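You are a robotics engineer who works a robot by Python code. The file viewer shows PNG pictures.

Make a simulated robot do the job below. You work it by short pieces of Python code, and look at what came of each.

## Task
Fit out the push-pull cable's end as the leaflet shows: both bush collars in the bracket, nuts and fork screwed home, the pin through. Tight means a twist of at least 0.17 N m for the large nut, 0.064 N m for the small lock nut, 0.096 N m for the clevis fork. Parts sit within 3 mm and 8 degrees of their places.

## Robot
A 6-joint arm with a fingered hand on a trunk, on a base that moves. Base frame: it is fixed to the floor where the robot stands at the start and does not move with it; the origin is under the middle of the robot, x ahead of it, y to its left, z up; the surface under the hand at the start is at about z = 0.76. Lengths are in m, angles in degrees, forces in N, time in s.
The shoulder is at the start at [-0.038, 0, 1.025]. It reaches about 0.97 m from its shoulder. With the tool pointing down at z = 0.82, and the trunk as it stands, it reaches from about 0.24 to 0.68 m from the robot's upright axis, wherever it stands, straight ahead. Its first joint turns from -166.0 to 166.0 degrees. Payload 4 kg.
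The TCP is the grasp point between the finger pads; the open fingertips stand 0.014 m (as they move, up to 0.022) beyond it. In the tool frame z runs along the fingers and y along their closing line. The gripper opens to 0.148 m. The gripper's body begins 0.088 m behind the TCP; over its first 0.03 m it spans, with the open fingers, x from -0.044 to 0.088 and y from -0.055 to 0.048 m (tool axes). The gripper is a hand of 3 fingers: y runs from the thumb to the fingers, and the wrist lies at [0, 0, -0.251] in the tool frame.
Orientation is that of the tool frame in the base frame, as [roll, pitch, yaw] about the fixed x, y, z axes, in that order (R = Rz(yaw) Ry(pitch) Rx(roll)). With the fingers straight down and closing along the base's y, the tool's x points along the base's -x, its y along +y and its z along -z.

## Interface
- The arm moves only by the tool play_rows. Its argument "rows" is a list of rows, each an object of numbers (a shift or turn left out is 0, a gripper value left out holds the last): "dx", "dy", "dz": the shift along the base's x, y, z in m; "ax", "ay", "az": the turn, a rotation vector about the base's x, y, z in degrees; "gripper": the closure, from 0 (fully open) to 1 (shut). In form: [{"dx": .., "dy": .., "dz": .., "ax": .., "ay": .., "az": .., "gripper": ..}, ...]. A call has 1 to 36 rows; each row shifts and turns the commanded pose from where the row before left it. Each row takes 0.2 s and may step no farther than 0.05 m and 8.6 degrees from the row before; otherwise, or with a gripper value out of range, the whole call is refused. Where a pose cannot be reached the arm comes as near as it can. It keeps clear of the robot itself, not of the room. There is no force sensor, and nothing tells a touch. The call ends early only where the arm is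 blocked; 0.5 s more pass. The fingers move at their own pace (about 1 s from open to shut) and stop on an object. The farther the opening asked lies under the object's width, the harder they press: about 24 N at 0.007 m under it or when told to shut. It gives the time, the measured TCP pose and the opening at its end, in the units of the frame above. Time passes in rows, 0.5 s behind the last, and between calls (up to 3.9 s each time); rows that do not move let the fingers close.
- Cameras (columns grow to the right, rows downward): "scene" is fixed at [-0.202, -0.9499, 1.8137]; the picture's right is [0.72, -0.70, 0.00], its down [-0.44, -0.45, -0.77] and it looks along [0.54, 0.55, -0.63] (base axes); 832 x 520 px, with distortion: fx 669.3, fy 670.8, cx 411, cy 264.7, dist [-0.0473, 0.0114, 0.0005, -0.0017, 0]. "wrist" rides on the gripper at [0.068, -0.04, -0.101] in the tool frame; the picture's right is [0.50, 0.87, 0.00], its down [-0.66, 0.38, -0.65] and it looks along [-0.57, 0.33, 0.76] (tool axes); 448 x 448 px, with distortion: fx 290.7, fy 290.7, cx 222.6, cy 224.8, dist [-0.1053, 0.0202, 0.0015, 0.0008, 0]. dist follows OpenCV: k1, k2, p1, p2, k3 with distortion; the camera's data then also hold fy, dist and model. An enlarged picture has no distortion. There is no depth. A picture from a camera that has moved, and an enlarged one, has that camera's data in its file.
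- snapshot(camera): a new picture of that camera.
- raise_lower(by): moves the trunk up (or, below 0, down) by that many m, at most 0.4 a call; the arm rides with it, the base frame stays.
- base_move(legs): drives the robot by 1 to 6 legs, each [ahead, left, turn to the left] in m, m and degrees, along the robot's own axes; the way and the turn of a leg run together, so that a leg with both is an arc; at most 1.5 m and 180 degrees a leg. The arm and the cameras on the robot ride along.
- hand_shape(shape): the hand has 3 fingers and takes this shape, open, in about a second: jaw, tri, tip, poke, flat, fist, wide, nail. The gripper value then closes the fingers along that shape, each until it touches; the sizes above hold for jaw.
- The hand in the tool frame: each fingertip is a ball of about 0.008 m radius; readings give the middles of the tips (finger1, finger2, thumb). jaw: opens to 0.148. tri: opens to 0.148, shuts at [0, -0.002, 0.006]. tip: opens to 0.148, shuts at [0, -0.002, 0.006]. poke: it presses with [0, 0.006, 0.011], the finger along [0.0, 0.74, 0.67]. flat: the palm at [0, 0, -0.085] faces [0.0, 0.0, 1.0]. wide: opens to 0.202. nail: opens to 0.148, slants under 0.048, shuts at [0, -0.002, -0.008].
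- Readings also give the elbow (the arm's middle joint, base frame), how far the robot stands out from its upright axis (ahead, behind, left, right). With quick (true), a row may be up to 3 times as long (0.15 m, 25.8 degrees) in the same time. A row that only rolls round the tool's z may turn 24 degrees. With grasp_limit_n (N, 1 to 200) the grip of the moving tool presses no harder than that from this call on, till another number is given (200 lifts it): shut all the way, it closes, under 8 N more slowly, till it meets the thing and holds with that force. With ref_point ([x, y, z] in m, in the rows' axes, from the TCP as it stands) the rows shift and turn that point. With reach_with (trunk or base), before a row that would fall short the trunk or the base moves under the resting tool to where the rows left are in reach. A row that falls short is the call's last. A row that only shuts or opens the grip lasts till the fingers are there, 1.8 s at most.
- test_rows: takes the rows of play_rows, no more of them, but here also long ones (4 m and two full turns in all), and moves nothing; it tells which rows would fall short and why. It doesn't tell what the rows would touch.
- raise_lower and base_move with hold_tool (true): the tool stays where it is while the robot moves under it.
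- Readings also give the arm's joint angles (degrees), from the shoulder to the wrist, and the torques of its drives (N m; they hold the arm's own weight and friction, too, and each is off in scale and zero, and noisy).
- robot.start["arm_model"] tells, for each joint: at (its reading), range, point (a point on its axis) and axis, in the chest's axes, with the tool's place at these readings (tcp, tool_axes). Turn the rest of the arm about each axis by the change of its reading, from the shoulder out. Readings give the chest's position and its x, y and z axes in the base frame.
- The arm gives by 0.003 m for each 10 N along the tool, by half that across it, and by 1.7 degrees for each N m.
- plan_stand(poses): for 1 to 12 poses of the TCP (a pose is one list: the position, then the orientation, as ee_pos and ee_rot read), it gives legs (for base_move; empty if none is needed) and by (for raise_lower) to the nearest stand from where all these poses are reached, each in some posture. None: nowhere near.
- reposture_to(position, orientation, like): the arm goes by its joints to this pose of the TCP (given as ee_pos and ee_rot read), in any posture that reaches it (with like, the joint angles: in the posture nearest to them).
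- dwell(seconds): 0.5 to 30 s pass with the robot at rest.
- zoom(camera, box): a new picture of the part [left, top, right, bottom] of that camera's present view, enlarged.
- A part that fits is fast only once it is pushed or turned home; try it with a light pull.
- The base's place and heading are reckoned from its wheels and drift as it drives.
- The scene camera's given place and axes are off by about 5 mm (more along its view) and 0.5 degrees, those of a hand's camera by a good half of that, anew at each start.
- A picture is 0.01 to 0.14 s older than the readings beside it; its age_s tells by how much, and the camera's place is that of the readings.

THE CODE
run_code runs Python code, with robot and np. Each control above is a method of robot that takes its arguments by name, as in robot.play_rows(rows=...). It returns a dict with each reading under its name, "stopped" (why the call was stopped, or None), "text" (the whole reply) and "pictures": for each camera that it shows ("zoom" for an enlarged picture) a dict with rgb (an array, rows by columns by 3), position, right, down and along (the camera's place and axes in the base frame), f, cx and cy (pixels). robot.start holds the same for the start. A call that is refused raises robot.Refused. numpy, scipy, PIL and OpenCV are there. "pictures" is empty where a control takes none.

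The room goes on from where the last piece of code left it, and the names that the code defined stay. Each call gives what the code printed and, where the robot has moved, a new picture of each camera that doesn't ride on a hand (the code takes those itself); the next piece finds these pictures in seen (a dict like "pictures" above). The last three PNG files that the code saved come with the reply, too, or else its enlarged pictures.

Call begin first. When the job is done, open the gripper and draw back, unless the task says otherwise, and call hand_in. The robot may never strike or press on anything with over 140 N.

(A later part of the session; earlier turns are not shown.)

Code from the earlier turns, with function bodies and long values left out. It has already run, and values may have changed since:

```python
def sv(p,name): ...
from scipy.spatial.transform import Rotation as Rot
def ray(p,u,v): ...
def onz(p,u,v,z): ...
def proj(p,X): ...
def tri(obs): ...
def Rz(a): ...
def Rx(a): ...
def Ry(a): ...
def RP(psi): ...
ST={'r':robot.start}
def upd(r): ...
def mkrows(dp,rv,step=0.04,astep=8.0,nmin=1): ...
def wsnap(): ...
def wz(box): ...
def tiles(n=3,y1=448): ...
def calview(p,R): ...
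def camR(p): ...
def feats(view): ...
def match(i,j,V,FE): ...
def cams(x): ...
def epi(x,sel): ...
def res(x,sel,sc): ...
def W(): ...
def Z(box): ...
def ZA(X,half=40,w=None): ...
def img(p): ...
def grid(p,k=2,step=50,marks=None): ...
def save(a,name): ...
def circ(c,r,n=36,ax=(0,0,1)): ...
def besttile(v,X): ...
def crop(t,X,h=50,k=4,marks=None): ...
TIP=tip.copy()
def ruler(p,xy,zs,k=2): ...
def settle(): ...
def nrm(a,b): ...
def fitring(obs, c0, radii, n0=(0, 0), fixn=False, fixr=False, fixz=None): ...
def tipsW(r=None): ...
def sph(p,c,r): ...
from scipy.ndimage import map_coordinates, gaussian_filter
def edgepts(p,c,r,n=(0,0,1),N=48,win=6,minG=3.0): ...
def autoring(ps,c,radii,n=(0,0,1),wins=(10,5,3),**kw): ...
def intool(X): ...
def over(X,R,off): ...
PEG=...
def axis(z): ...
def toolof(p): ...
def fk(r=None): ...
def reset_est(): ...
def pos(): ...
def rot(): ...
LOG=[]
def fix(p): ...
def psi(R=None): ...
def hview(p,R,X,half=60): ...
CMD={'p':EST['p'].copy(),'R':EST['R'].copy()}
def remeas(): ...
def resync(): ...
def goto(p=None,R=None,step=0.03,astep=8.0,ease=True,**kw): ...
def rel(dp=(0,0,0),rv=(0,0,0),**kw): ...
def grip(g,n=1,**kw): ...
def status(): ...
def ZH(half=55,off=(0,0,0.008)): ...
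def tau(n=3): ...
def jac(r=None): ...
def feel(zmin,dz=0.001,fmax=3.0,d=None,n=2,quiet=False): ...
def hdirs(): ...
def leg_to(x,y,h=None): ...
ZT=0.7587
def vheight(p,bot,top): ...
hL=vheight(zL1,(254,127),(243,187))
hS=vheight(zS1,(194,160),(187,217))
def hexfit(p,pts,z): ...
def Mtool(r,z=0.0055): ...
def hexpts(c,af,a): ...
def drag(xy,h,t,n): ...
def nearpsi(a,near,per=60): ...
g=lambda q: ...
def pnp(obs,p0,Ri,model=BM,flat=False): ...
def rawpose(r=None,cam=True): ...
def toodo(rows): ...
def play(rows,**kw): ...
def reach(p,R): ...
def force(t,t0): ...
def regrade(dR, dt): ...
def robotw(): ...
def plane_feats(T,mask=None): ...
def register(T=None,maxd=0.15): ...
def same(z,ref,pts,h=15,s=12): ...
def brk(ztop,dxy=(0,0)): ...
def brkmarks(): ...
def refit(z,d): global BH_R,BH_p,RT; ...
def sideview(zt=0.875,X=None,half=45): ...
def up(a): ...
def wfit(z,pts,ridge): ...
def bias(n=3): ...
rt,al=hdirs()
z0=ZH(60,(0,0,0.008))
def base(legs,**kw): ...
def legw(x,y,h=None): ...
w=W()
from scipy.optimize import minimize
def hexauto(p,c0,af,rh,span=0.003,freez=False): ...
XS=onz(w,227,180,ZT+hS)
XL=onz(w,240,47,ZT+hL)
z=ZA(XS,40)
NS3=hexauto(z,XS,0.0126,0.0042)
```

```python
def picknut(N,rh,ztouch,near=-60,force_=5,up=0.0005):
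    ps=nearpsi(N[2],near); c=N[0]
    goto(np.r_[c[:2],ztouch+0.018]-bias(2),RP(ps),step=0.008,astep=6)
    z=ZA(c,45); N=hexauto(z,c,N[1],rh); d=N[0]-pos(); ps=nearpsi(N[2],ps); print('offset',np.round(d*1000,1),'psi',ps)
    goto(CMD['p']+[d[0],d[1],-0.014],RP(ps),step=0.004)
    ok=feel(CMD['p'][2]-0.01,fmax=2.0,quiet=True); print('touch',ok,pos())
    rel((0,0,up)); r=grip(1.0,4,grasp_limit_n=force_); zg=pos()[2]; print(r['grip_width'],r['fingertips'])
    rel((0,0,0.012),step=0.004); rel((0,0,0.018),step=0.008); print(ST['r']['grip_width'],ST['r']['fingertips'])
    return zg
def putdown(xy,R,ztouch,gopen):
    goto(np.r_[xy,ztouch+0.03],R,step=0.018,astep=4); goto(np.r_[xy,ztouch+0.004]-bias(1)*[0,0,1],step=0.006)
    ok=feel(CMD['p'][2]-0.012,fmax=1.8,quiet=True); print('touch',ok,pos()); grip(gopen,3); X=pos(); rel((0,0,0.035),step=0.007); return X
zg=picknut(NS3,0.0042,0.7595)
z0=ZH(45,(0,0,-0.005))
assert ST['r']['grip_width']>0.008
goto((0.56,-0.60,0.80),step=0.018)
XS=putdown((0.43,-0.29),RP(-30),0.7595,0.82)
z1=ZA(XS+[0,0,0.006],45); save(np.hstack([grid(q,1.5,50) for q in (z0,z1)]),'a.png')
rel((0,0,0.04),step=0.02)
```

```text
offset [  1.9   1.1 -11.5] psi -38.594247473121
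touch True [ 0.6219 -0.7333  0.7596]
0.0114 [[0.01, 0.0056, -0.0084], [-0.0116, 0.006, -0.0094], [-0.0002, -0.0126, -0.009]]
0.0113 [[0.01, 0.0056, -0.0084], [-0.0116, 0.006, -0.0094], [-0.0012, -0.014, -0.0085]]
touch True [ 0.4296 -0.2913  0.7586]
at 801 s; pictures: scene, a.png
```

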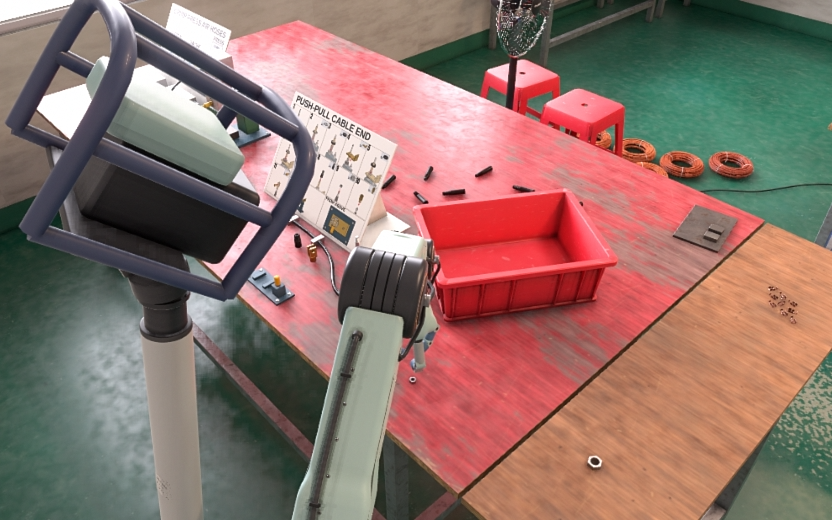

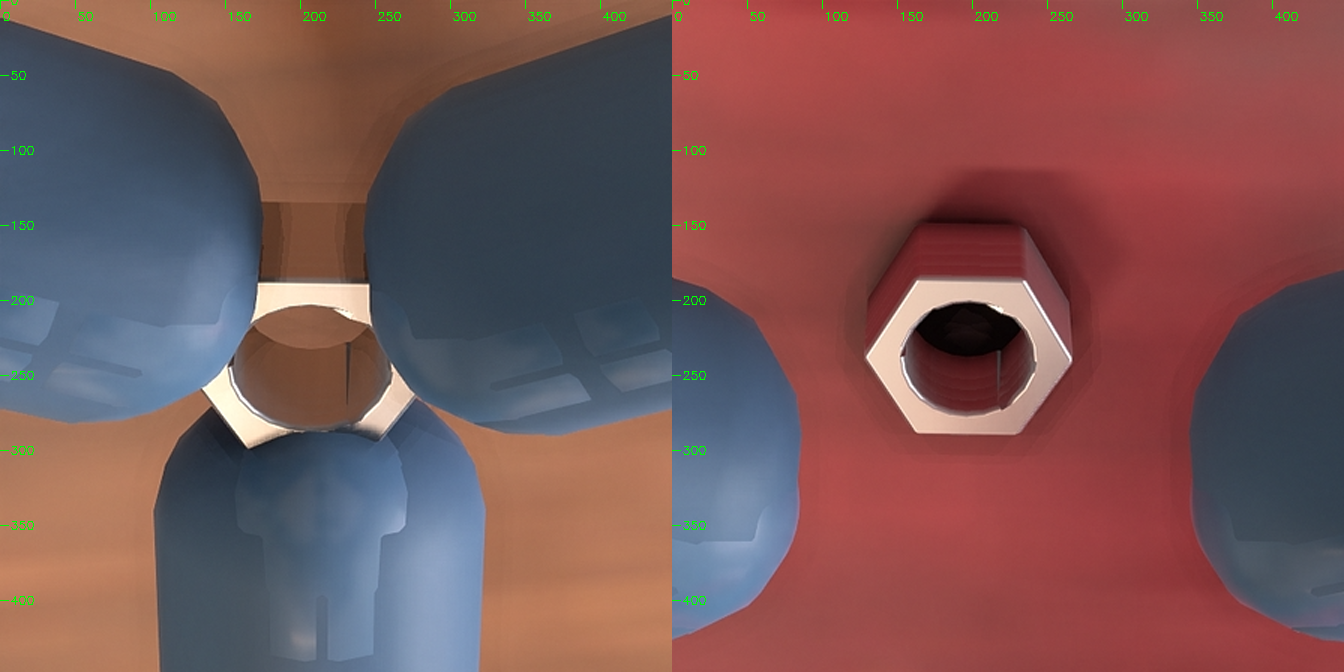

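```python
goto((0.50,-0.62,0.87),RP(-60)); upd(robot.hand_shape(shape='jaw')); grip(0.76,3)
goto(np.r_[XL[:2],0.82],step=0.015); z=ZA(XL,45); NL3=hexauto(z,XL,0.0233,0.0078); print(NL3)
a1=grid(z,1.5,50,[hexpts(*NL3)])
zg=picknut(NL3,0.0078,0.7752,force_=6)
z0=ZH(50,(0,0,0.006)); save(np.hstack([a1,grid(z0,1.5,50)]),'a.png'); print(zg)
```

```text
(array([ 0.5271, -0.6705,  0.7685]), 0.0233, np.float64(22.864890352614147))
offset [  0.5  -0.7 -25.1] psi -37.1836952644131
touch True [ 0.5271 -0.6694  0.7753]
0.0214 [[0.0159, 0.0091, 0.0058], [-0.0147, 0.0094, 0.006], [-0.0001, -0.0181, 0.0053]]
0.0214 [[0.0159, 0.0091, 0.0058], [-0.0147, 0.0094, 0.006], [-0.0001, -0.0181, 0.0053]]
0.7747698368228297
at 822 s; pictures: scene, a.png
```

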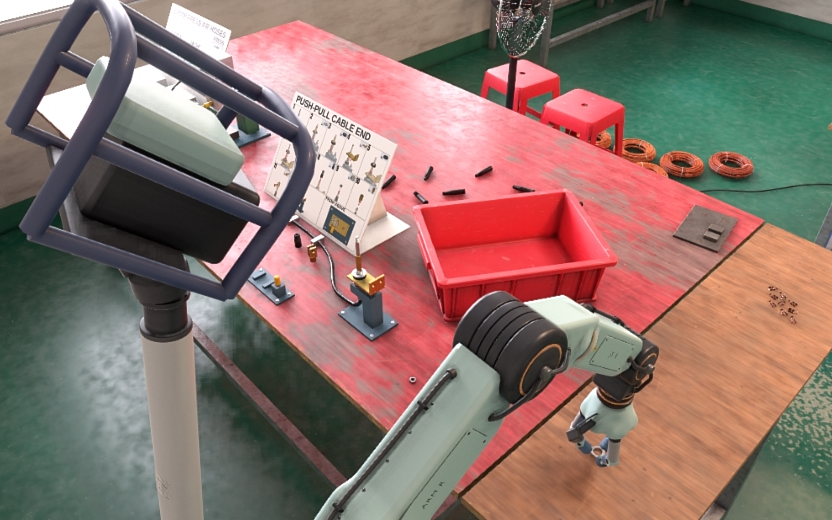

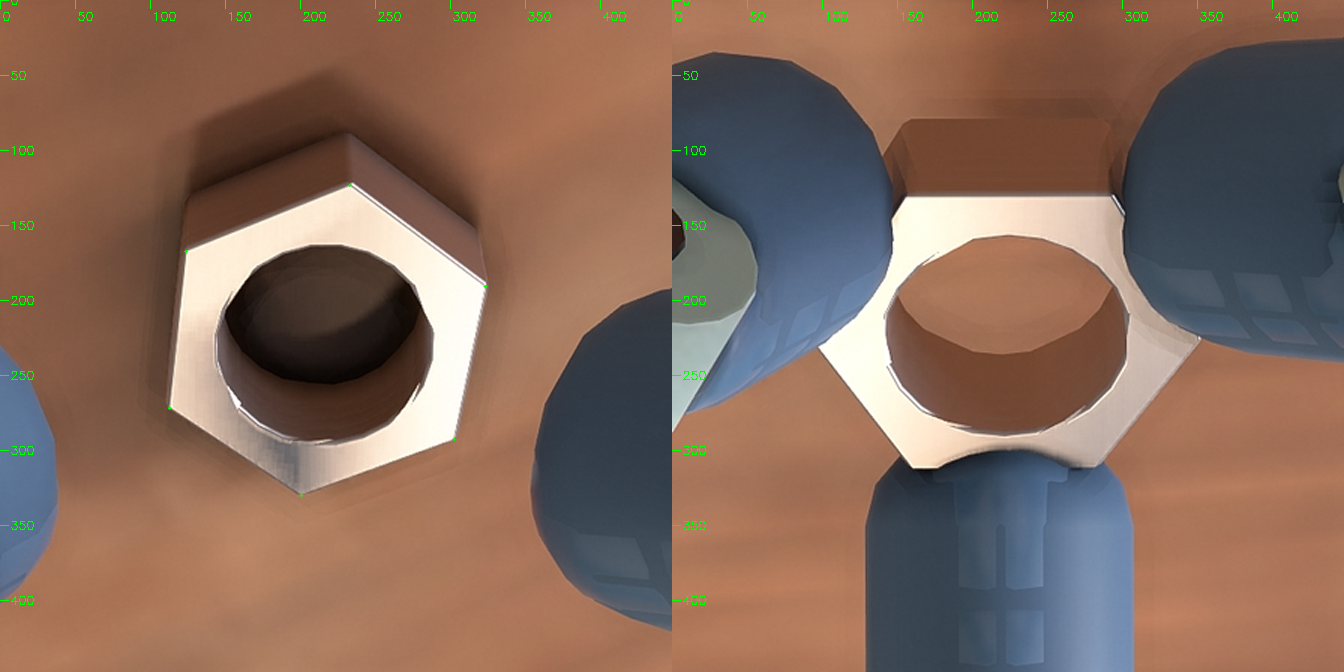

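```python
XL=putdown((0.45,-0.40),RP(-30),0.7752,0.76); rel((0,0,0.10),step=0.02)
grip(0,1); goto((0.40,-0.55,1.10),RP(-30))
base(legw(-0.008,-0.09,0.0))
goto((0.46,-0.10,1.07),RP(-20)); T=[fix(t) for t in tiles(y1=290)]
dR,dt=register(T); regrade(dR,dt); print(robotw())
XL=dR@XL+dt if False else XL
goto((0.475,-0.06,1.04),RP(-100)); dR,dt=register(); regrade(Rot.from_rotvec(Rot.from_matrix(dR).as_rotvec()/2).as_matrix(),(dR@TIP+dt+TIP)/2-Rot.from_rotvec(Rot.from_matrix(dR).as_rotvec()/2).as_matrix()@TIP)
z=ZA(axis(0.94),60); save(grid(z,2,50,[circ(TIP,0.00275,12),PEG,circ(axis(0.8863),0.0156,36)]),'a.png')
```

```text
touch True [ 0.4482 -0.4012  0.7746]
base [-0.0026 -0.0672] -0.6 None
register: 573/1190 inliers, scale 1.0003, turn 0.37, shift at rod [-2.6  2.2  0. ] spread [0.1367 0.1234]
(array([-0.0052, -0.068 ]), np.float64(-0.23745204920962193))
register: 704/1059 inliers, scale 1.0001, turn -0.00, shift at rod [ 0.7  0.3 -0. ] spread [0.1098 0.1573]
at 853 s; pictures: scene, a.png
```

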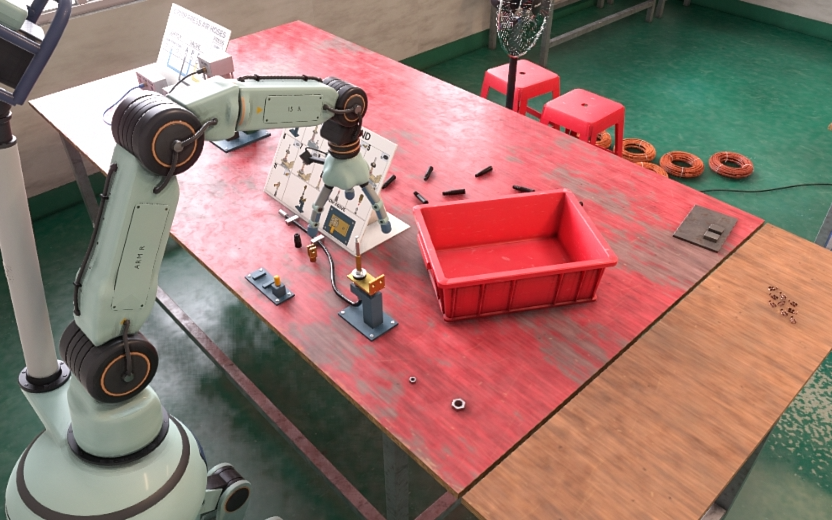

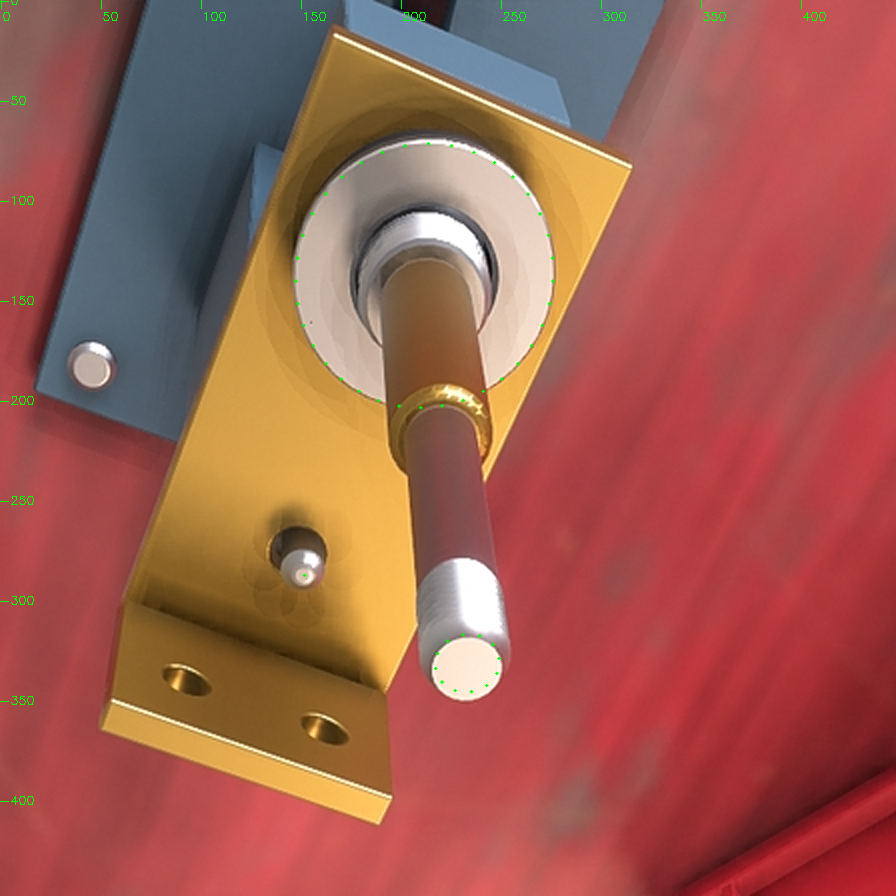

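```python
goto((0.47,0.06,1.06),RP(-30)); goto((0.50,0.22,0.99),Ry(-12)@RP(-30)); status()
w=W(); save(up(grid(w,2,0)),'a.png')
```

```text
t 857.0 cmd [0.5  0.22 0.99] psi -30.6 err [ 1.1 -2.5 -3.1 -0.   0.1  0. ] grip 0.1467 q7 -22.1 tau [-1.31, -18.73, -0.21, -6.81, 0.04, -0.16, -0.11]
at 857 s; pictures: scene, a.png
```

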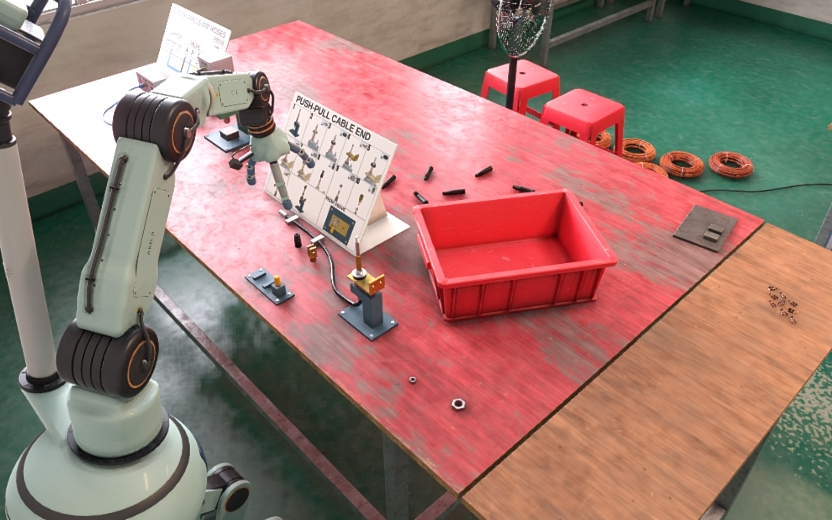

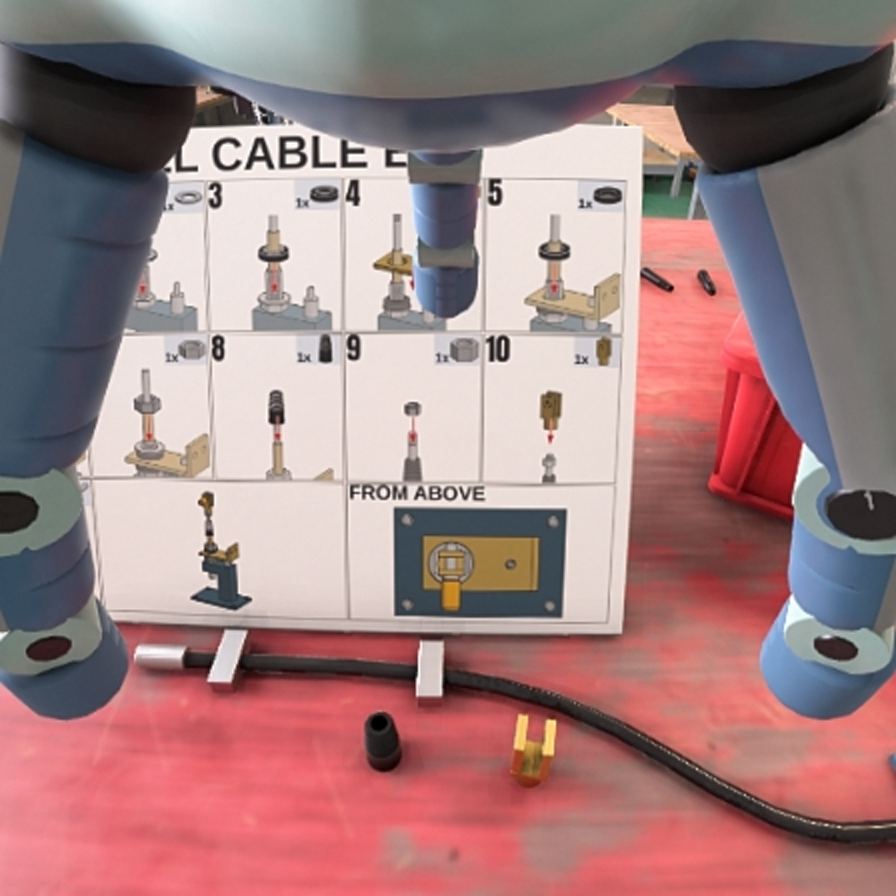

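```python
def zb(x0,y0,x1,y1): return Z([447-x1//2,447-y1//2,447-x0//2,447-y0//2])
A1=[zb(150,480,290,620),zb(385,470,575,660)]
A2=[zb(205,335,355,485),zb(340,335,490,485),zb(475,335,625,485)]
goto((0.50,0.36,0.98),Ry(-12)@RP(-30)); w=W()
A3=Z([250,130,350,230]); 
save(np.hstack([up(grid(q,2,0)) for q in A1]),'a.png'); save(np.hstack([up(grid(q,1.4,0)) for q in A2]),'b.png'); save(np.hstack([up(grid(w,2,0)),up(grid(A3,2,0))]),'c.png')
```

```text
at 859 s; pictures: scene, a.png, b.png, c.png
```

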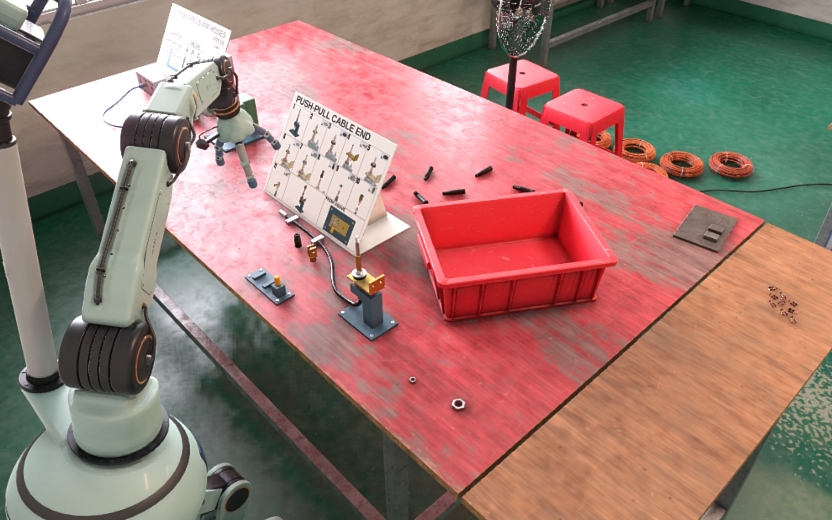

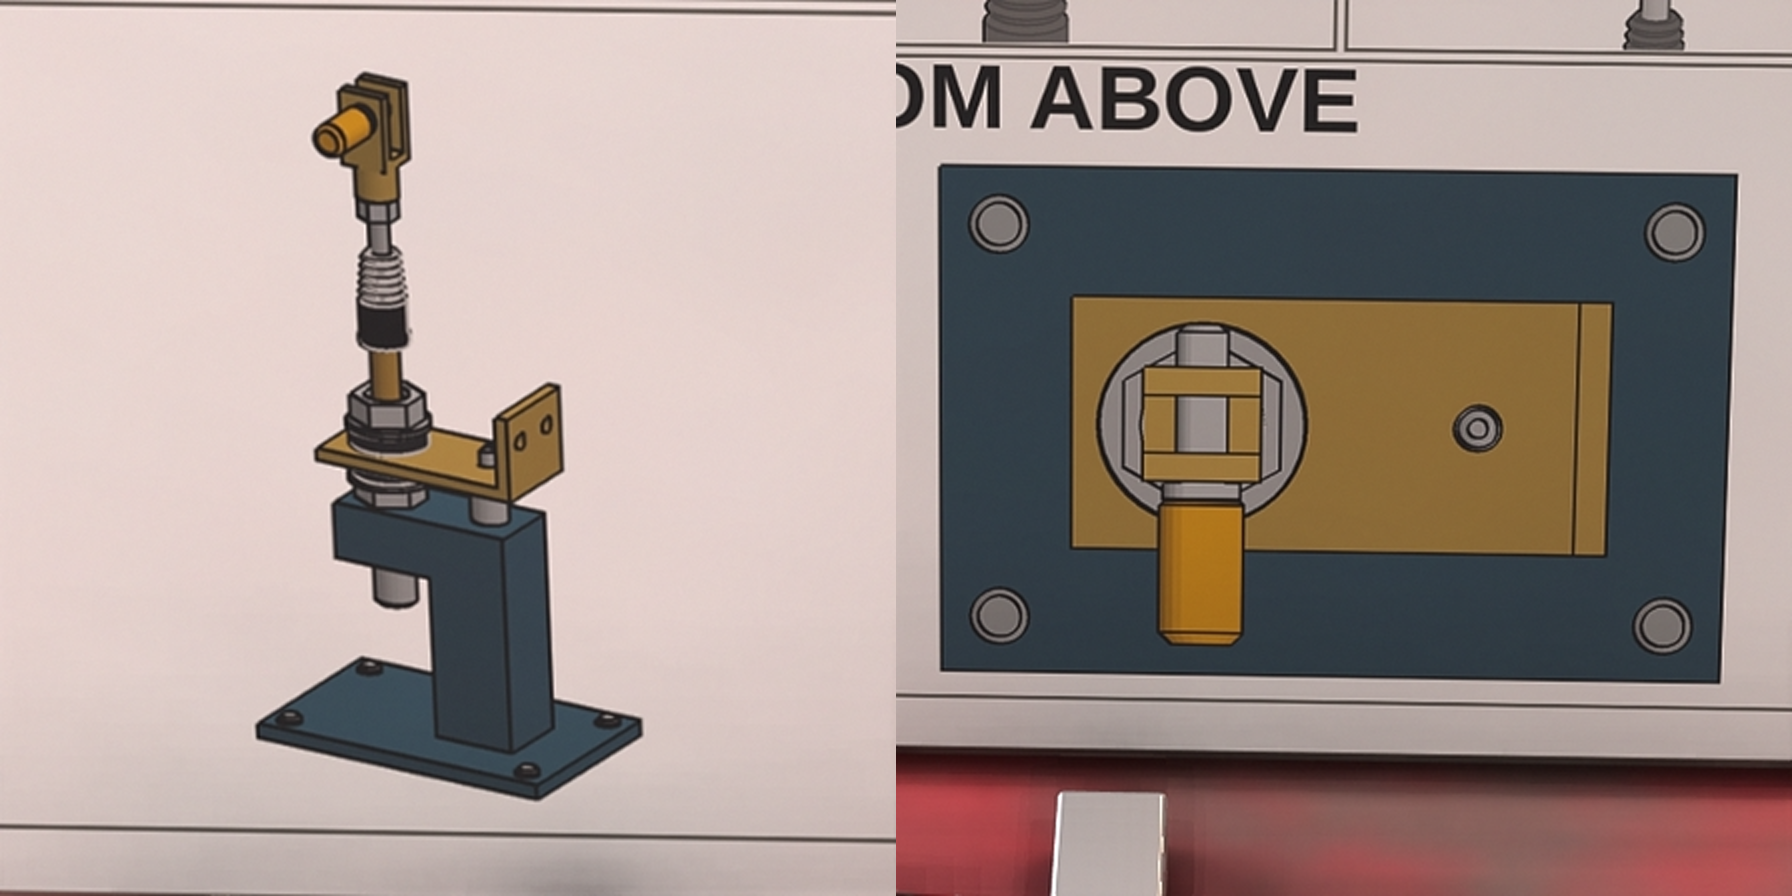

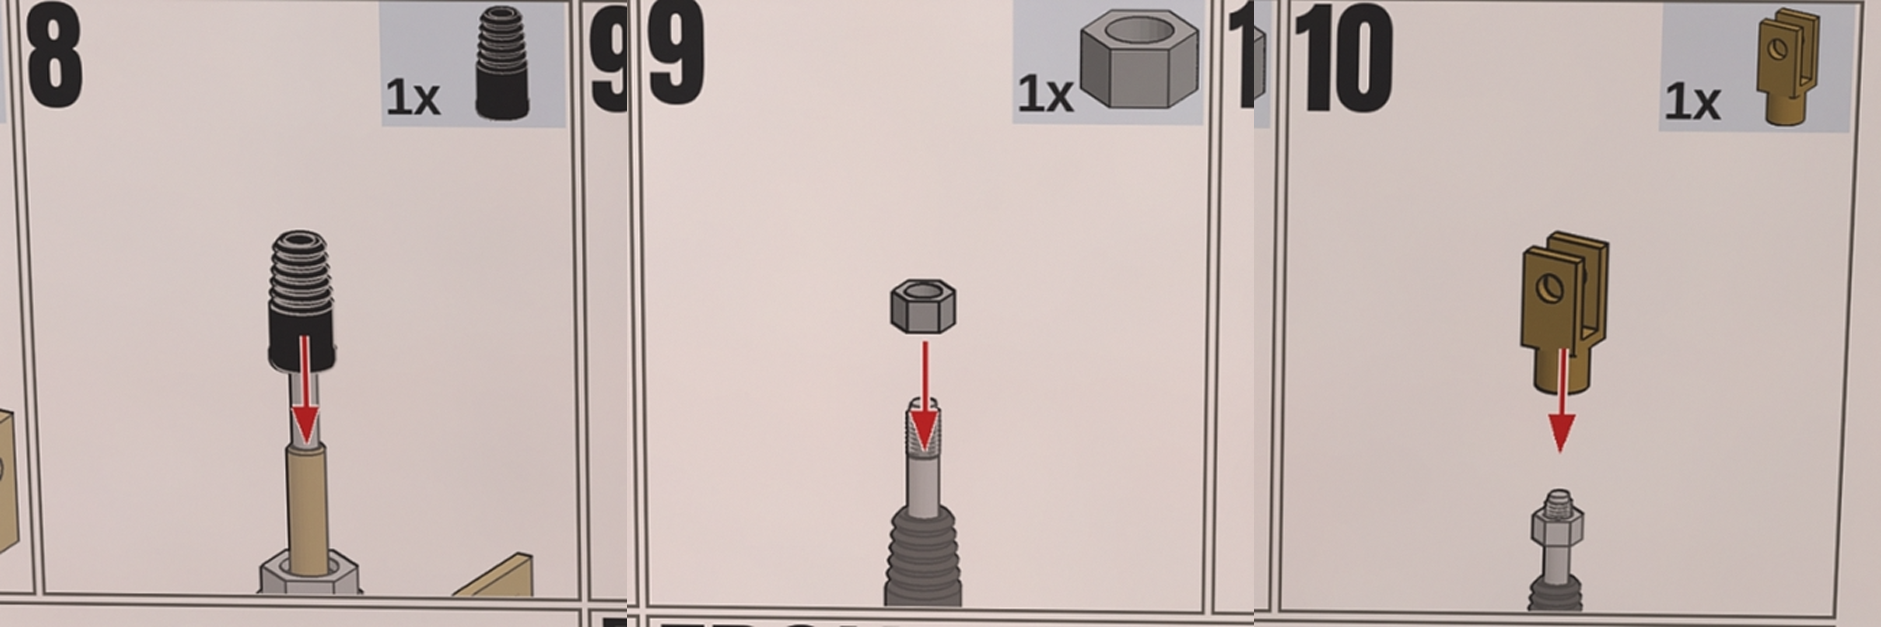

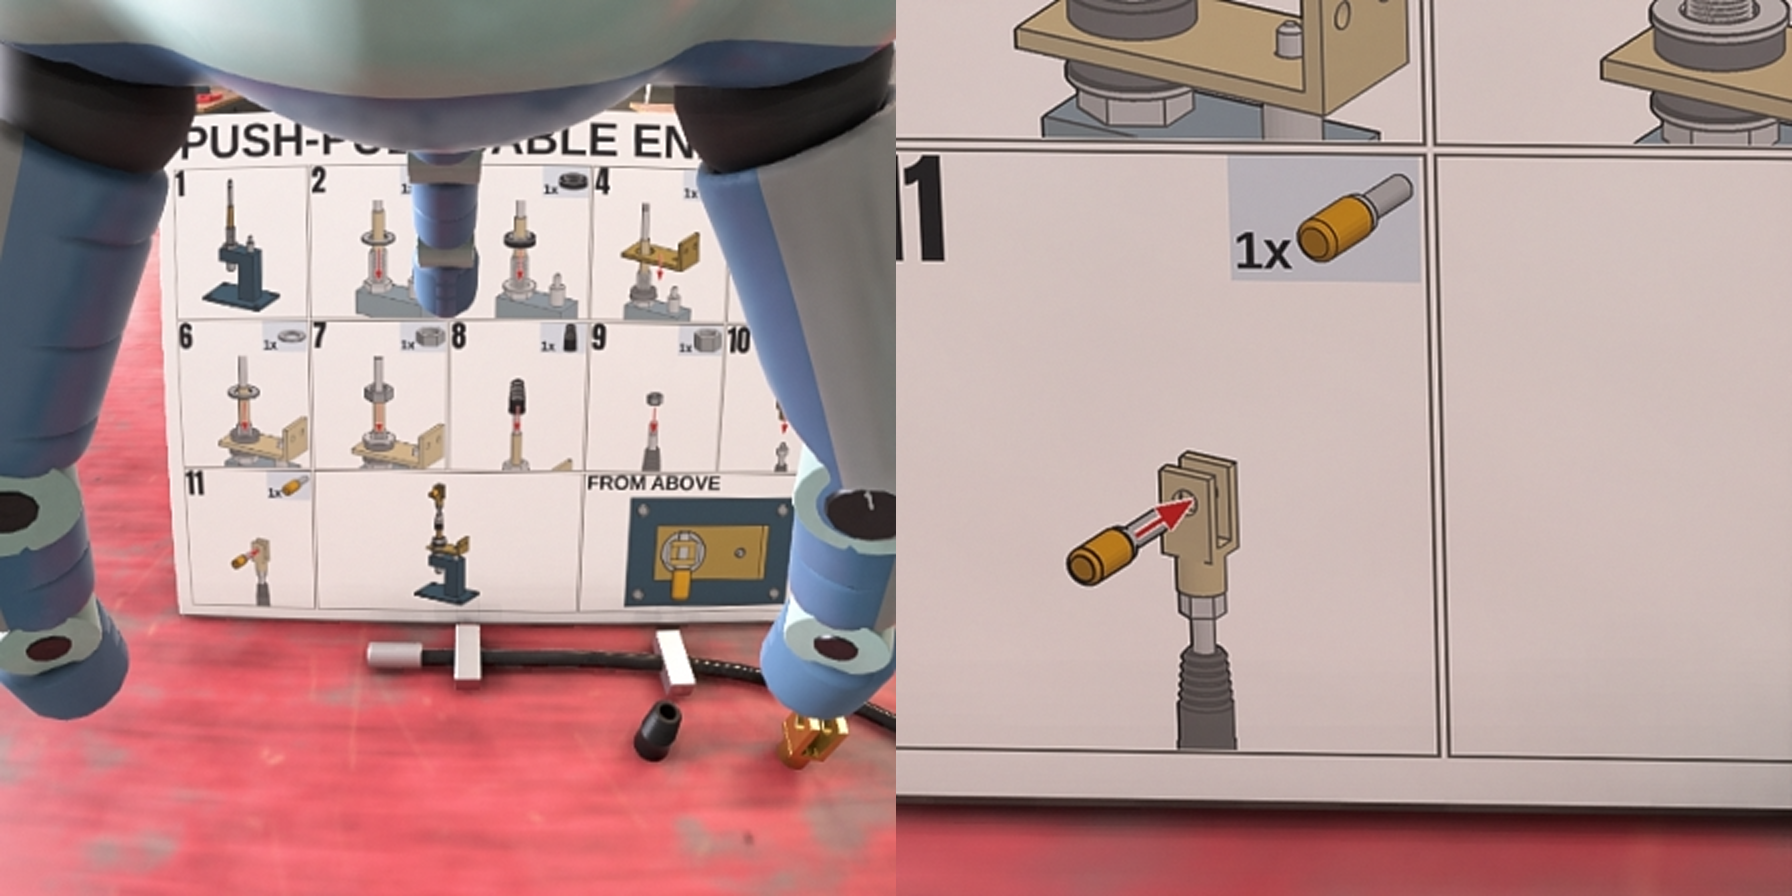

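```python
goto((0.42,0.15,1.08),RP(-30)); goto((0.40,-0.25,1.06),RP(-30)); goto((0.447,-0.40,0.86),RP(-30)); grip(0.76,3)
XL=np.array([0.447,-0.40,ZT+hL]); goto(np.r_[XL[:2],0.82],step=0.015); z=ZA(XL,45); NL3=hexauto(z,XL,0.0233,0.0078,span=0.007); print(NL3)
a1=grid(z,1.5,50,[hexpts(*NL3)])
zg=picknut(NL3,0.0078,0.7752,near=-30,force_=6)
z=ZH(50,(0,0,0.006)); N=hexauto(z,np.r_[pos()[:2],pos()[2]+ZT+hL-zg],0.0233,0.0078); held=intool(N[0]); print(N,held)
save(np.hstack([a1,grid(z,1.5,50,[hexpts(*N)])]),'a.png'); print(zg)
```

```text
(array([ 0.4516, -0.3973,  0.7685]), 0.0233, np.float64(30.715482812953944))
offset [ -0.8   0.2 -24.6] psi -29.224441032950395
touch True [ 0.4507 -0.3969  0.7755]
0.0226 [[0.0155, 0.0088, 0.005], [-0.0161, 0.0091, 0.0048], [0.0002, -0.0171, 0.0049]]
0.0213 [[0.0149, 0.0084, 0.0065], [-0.0174, 0.0082, 0.0051], [0.0, -0.0168, 0.0059]]
(array([ 0.4522, -0.3977,  0.7981]), 0.0233, np.float64(30.214653585020343)) [-0.0009  0.0008  0.0058]
0.7743045400801878
at 884 s; pictures: scene, a.png
```

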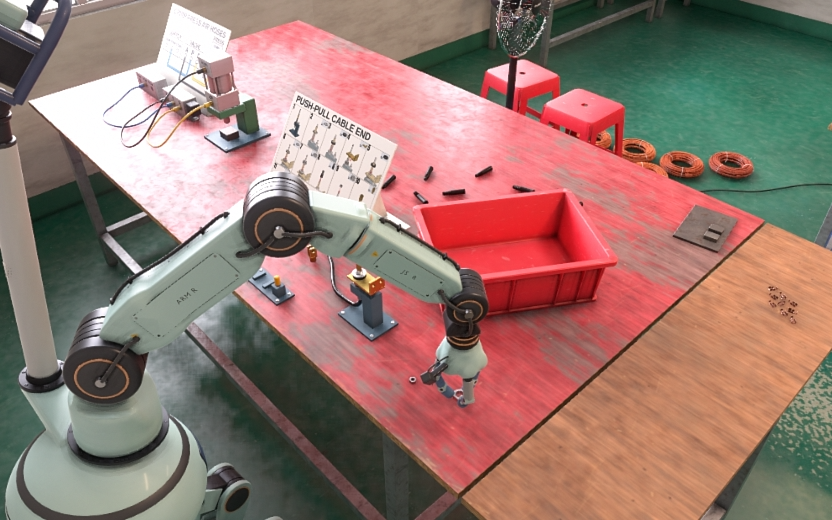

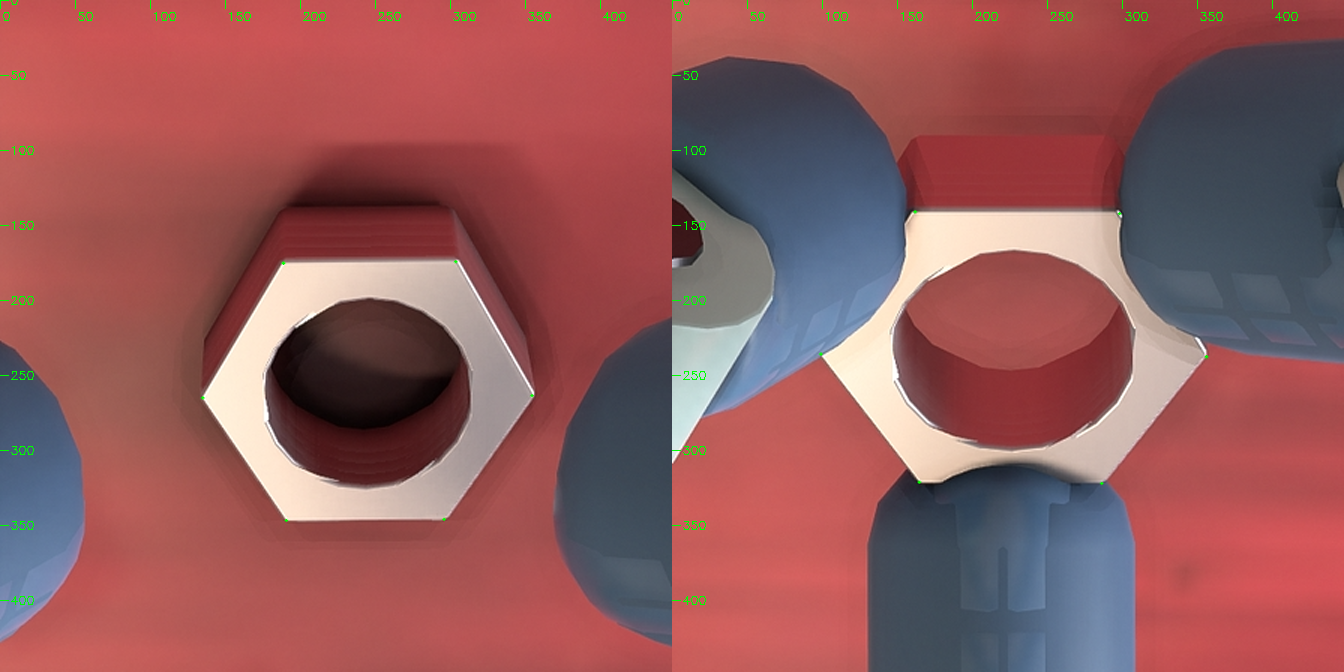

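```python
goto((0.44,-0.36,1.04),step=0.025); R=RP(60)
goto(over(axis(1.025),R,held),R,step=0.02); status()
goto(over(axis(1.002),R,held)-bias(1),R,step=0.005); status()
goto(over(axis(0.96),R,held)-bias(2),R,step=0.006); status()
goto(over(axis(0.910),R,held)-bias(3),R,step=0.006); status()
def rodmarks(): return [circ(axis(0.895),0.0068,24),circ(axis(0.8863),0.0156,36),circ(axis(0.9335),0.0057,24),PEG]
z=ZH(60,(0,0,0.008))
save(grid(z,2,50,[circ(pos()+rot()@held,0.0083,24)]+rodmarks()),'a.png')
```

```text
t 890.9 cmd [ 0.487  -0.0646  1.0308] psi 60.0 err [-1.7 -0.9  0.4 -0.  -0.1 -0.3] grip 0.0213 q7 -149.3 tau [0.36, -15.58, -0.08, -7.1, 0.13, -0.05, -0.04]
t 892.3 cmd [ 0.4887 -0.0637  1.0074] psi 60.0 err [ 0.1  0.1  0.1 -0.  -0.1  0.2] grip 0.0213 q7 -149.6 tau [-0.13, -16.76, 0.09, -6.73, 0.0, -0.08, -0.04]
t 894.1 cmd [ 0.4878 -0.0642  0.9655] psi 60.0 err [ 0.1 -1.7 -0.4  0.  -0.1  0.2] grip 0.0213 q7 -149.8 tau [0.26, -17.19, 0.07, -6.89, 0.09, 0.01, -0.1]
t 896.4 cmd [ 0.4875 -0.0638  0.9157] psi 60.0 err [-1.  -1.1 -0.6 -0.  -0.1  0.2] grip 0.0209 q7 -149.7 tau [-0.12, -16.32, 0.07, -6.7, 0.02, 0.04, -0.02]
at 896 s; pictures: scene, a.png
```

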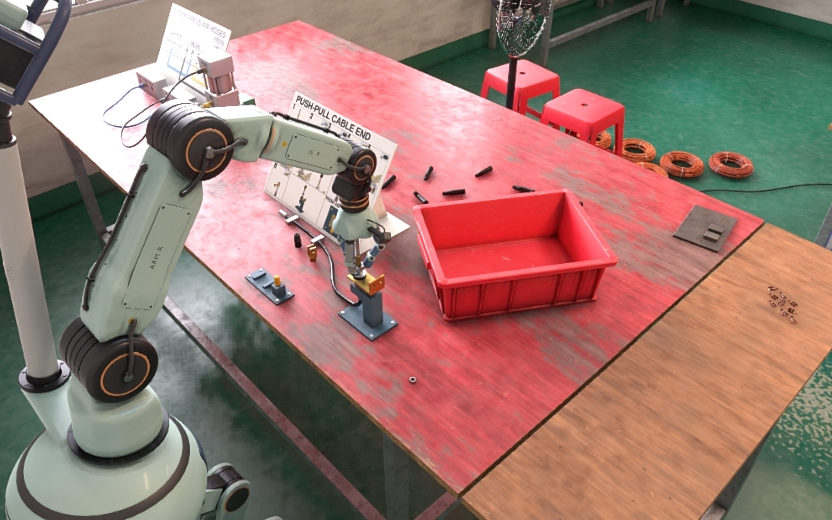

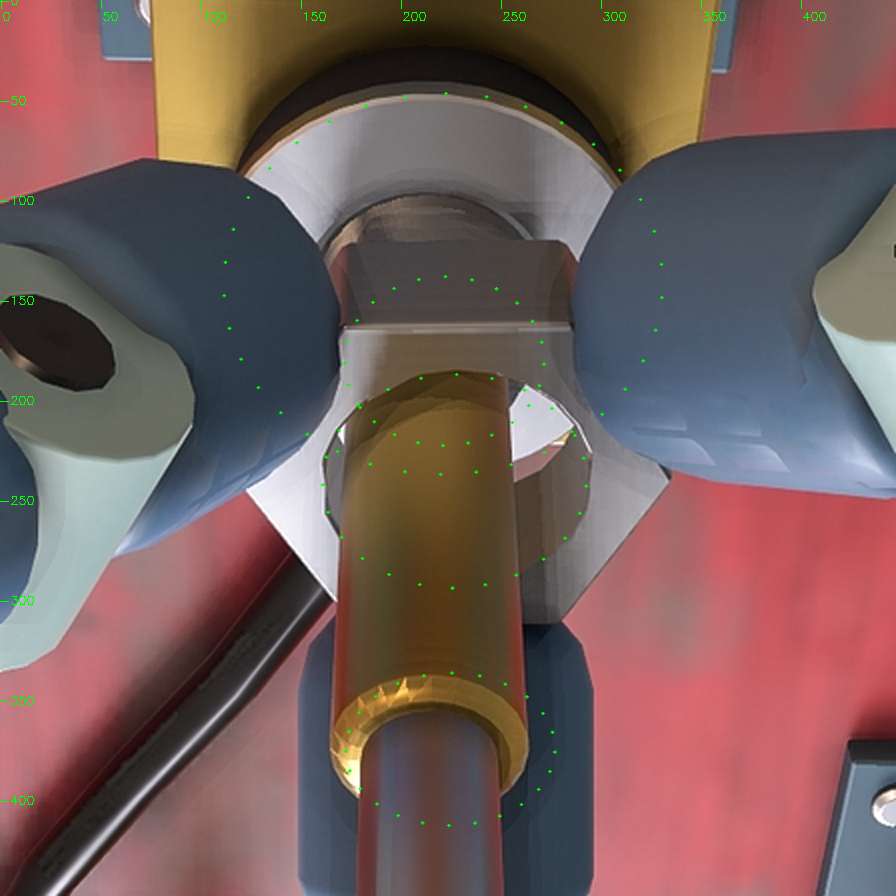

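```python
print(status())
print(CMD, held)
```

```text
t 896.4 cmd [ 0.4875 -0.0638  0.9157] psi 60.0 err [-1.  -1.1 -0.6 -0.  -0.1  0.2] grip 0.0209 q7 -149.7 tau [-0.12, -16.32, 0.07, -6.7, 0.02, 0.04, -0.02]
None
{'p': array([ 0.4875, -0.0638,  0.9157]), 'R': array([[-0.5  , -0.866,  0.   ],
       [-0.866,  0.5  ,  0.   ],
       [ 0.   , -0.   , -1.   ]])} [-0.0009  0.0008  0.0058]
at 896 s; pictures: none, as the robot has not moved
```

```python
rt,al=hdirs(); print(rt,al)
rel(-rt*0.0017,step=0.002); status()
z=ZH(55,(0,0,0.008))
save(grid(z,1,50,marks=rodmarks()),'a.png')
```

```text
[-1.     -0.0061  0.    ] [-0.0061  1.      0.    ]
t 896.9 cmd [ 0.4892 -0.0638  0.9157] psi 60.0 err [-2.  -1.9  0.2 -0.  -0.1  0.2] grip 0.0209 q7 -149.7 tau [0.3, -17.42, 0.06, -6.5, 0.06, 0.08, 0.01]
at 897 s; pictures: scene, a.png
```

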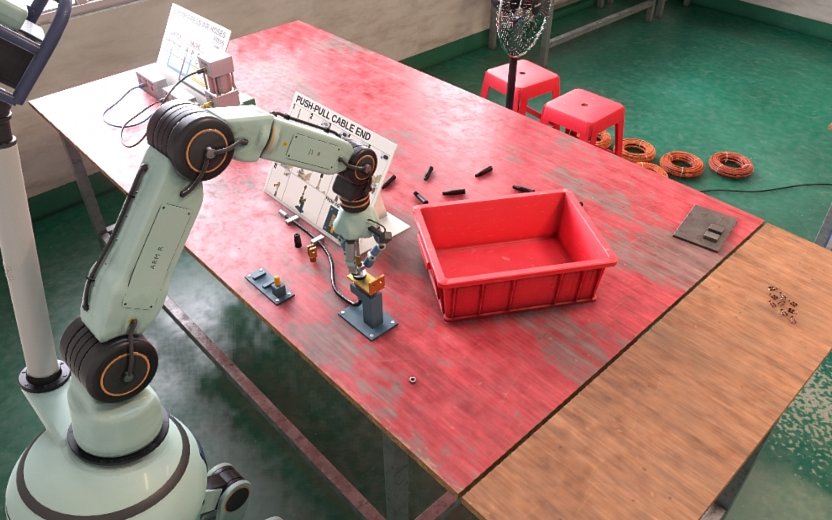

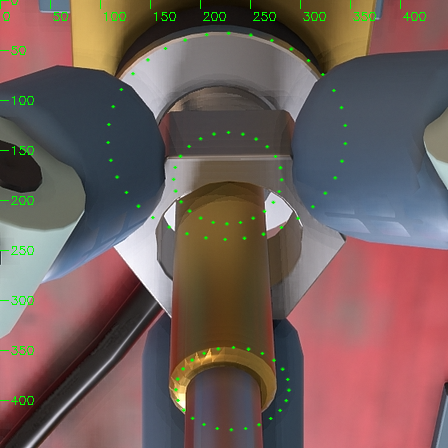

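```python
rel(-rt*0.0009+np.array([0,0.0005,0]),step=0.002); status()
z1=ZH(55,(0,0,0.008)); X1=pos()+rot()@held; print('nut',X1)
# quarter turn about nut centre
def spin(dpsi,dz=0.0,off=None,step=8.0,**kw):
    off=held if off is None else off
    n=int(np.ceil(abs(dpsi)/step-1e-9)); rows=[]; R=CMD['R'].copy()
    for i in range(n):
        R2=Rz(dpsi/n)@R; d=R@off-R2@off; R=R2
        rows.append(dict(dx=float(d[0]),dy=float(d[1]),dz=float(dz/n),az=float(dpsi/n)))
    return play(rows+[dict(dx=0.0)],**kw)
print(Rz(90))
```

```text
t 897.6 cmd [ 0.4901 -0.0633  0.9157] psi 60.0 err [-1.5 -1.3  0.7 -0.  -0.1  0.2] grip 0.0209 q7 -149.6 tau [0.22, -17.91, 0.4, -6.41, 0.07, -0.05, -0.05]
nut [ 0.4885 -0.0634  0.9106]
[[ 0. -1.  0.]
 [ 1.  0.  0.]
 [ 0.  0.  1.]]
at 898 s; pictures: scene, 1756_zoom.png
```

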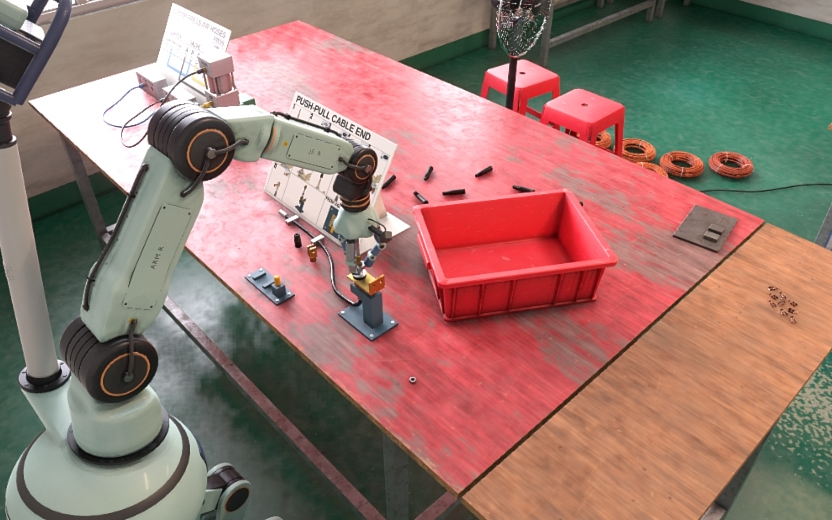

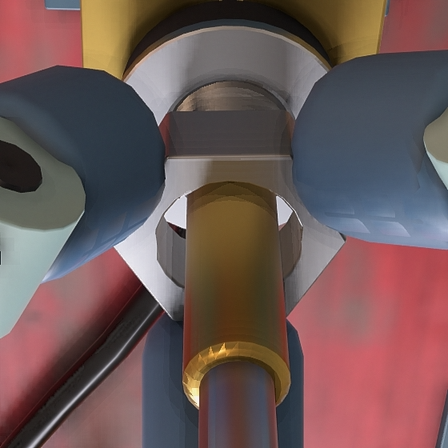

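```python
spin(-90); status()
z2=ZH(55,(0,0,0.008)); X2=pos()+rot()@held; print('nut',X2, hdirs())
save(grid(z2,2,50),'a.png')
```

```text
t 900.4 cmd [ 0.4887 -0.0623  0.9157] psi -30.0 err [-0.2 -0.5  0.2  0.1 -0.1 -0. ] grip 0.0209 q7 -59.4 tau [0.35, -17.2, -0.01, -6.62, 0.09, 0.07, -0.05]
nut [ 0.4897 -0.0626  0.9101] (array([-0.0025,  1.    ,  0.    ]), array([1.    , 0.0025, 0.    ]))
at 900 s; pictures: scene, a.png
```

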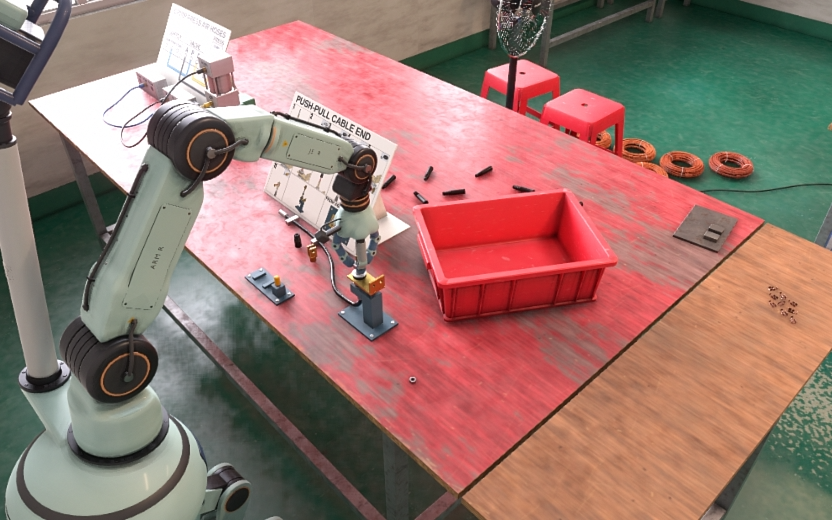

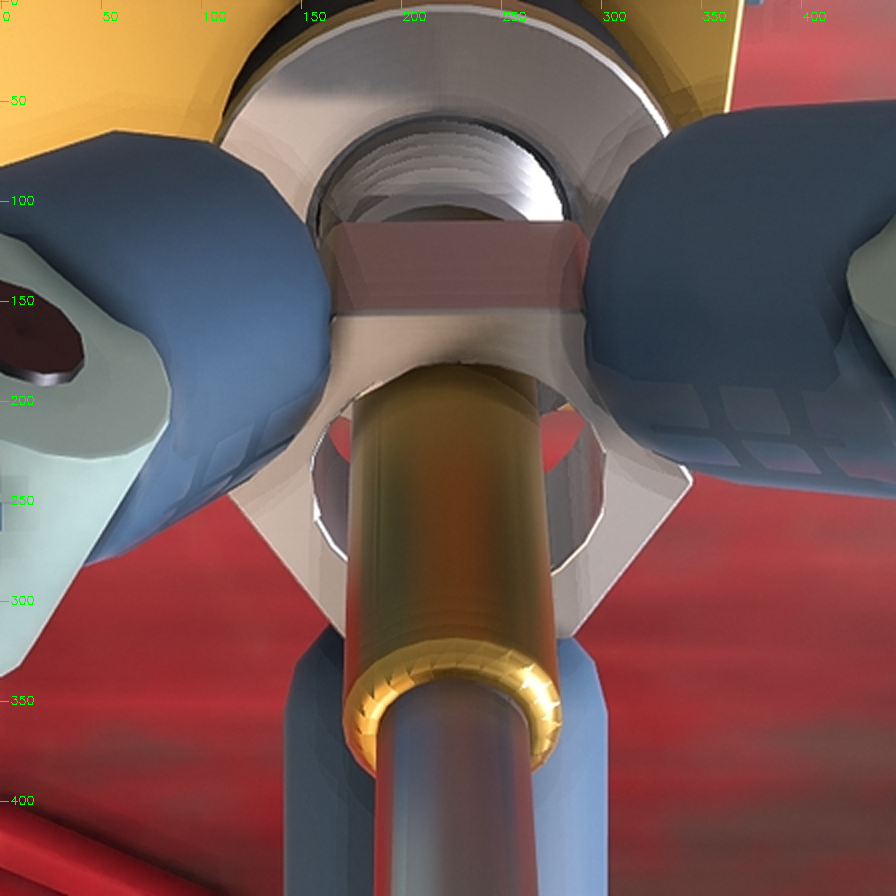

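```python
print(ST['r']['fingertips'])
for nm,z,X in (('1',z1,X1),('2',z2,X2)):
    for zz,r in ((0.8863,0.0156),(0.9335,0.0057)):
        c,n,rr,e=autoring([z],axis(zz)+[0.001,0,0],[r],fixn=True,fixz=zz,fixr=True,wins=(14,8,4))
        print(nm,zz,c,rr,round(e,2))
    c,n,rr,e=autoring([z],X,[0.008],fixn=True,fixz=X[2],wins=(10,6,3)); print(nm,'hole',c,rr,round(e,2),X)
# direct: near edge points
print(onz(z1,228,25,0.8863),onz(z2,222,3,0.8863))
print(onz(z1,236,342,0.9335),onz(z2,226,319,0.9335))
print(onz(z1,229,181,X1[2]),onz(z2,229,181,X2[2]))
H=[onz(z2,u,v,X2[2]) for u,v in ((165,158),(293,156),(345,240),(114,245))]; print(np.array(H))
```

```text
[[0.0164, 0.0087, 0.0056], [-0.0162, 0.0095, 0.0055], [-0.0001, -0.0161, 0.0043]]
1 0.8863 [ 0.488  -0.063   0.8863] [0.0156] 0.19
1 0.9335 [ 0.4874 -0.0627  0.9335] [0.0057] 0.25
1 hole [ 0.4883 -0.0633  0.9106] [0.0085] 0.12 [ 0.4885 -0.0634  0.9106]
2 0.8863 [ 0.4869 -0.0627  0.8863] [0.0156] 0.16
2 0.9335 [ 0.4871 -0.0628  0.9335] [0.0057] 0.22
2 hole [ 0.4895 -0.0623  0.9101] [0.0084] 0.13 [ 0.4897 -0.0626  0.9101]
[ 0.4883 -0.0787  0.8863] [ 0.4713 -0.063   0.8863]
[ 0.4879 -0.0682  0.9335] [ 0.4814 -0.0631  0.9335]
[ 0.4884 -0.0719  0.9106] [ 0.4811 -0.0625  0.9101]
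[[ 0.4782 -0.0695  0.9101]
 [ 0.4779 -0.0555  0.9101]
 [ 0.4892 -0.049   0.9101]
 [ 0.4899 -0.0756  0.9101]]
at 900 s; pictures: none, as the robot has not moved
```

```python
def nutoff(z=None,rh=0.0084,show=True):
    z=ZH(55,(0,0,0.008)) if z is None else z
    X=pos()+rot()@held
    a=autoring([z],axis(0.9335)+[0.0005,0.0005,0],[0.0057],fixn=True,fixz=0.9335,fixr=True,wins=(16,8,4))[0]
    b=autoring([z],axis(0.8863)+[0.0005,0.0005,0],[0.0156],fixn=True,fixz=0.8863,fixr=True,wins=(16,8,4))[0]
    c=autoring([z],X,[rh],fixn=True,fixz=X[2],fixr=True,wins=(8,5,3))[0]
    d=c-(a+b)/2; print('sleeve',a[:2],'washer',b[:2],'hole',c,'off mm',np.round(d[:2]*1000,2))
    if show: save(grid(z,2,50,marks=[circ(a,0.0057,24),circ(b,0.0156,36),circ(c,rh,24)]),'a.png')
    return d[:2]
rel((-0.002,-0.0006,0),step=0.002); status(); d=nutoff()
```

```text
t 901.0 cmd [ 0.4867 -0.0629  0.9157] psi -30.0 err [ 0.5 -0.2  0.1  0.2 -0.1  0.2] grip 0.0209 q7 -59.6 tau [0.07, -16.73, 0.15, -6.53, 0.04, 0.12, -0.08]
sleeve [ 0.4886 -0.0628] washer [ 0.4869 -0.063 ] hole [ 0.4883 -0.0626  0.91  ] off mm [0.54 0.31]
at 901 s; pictures: scene, a.png
```

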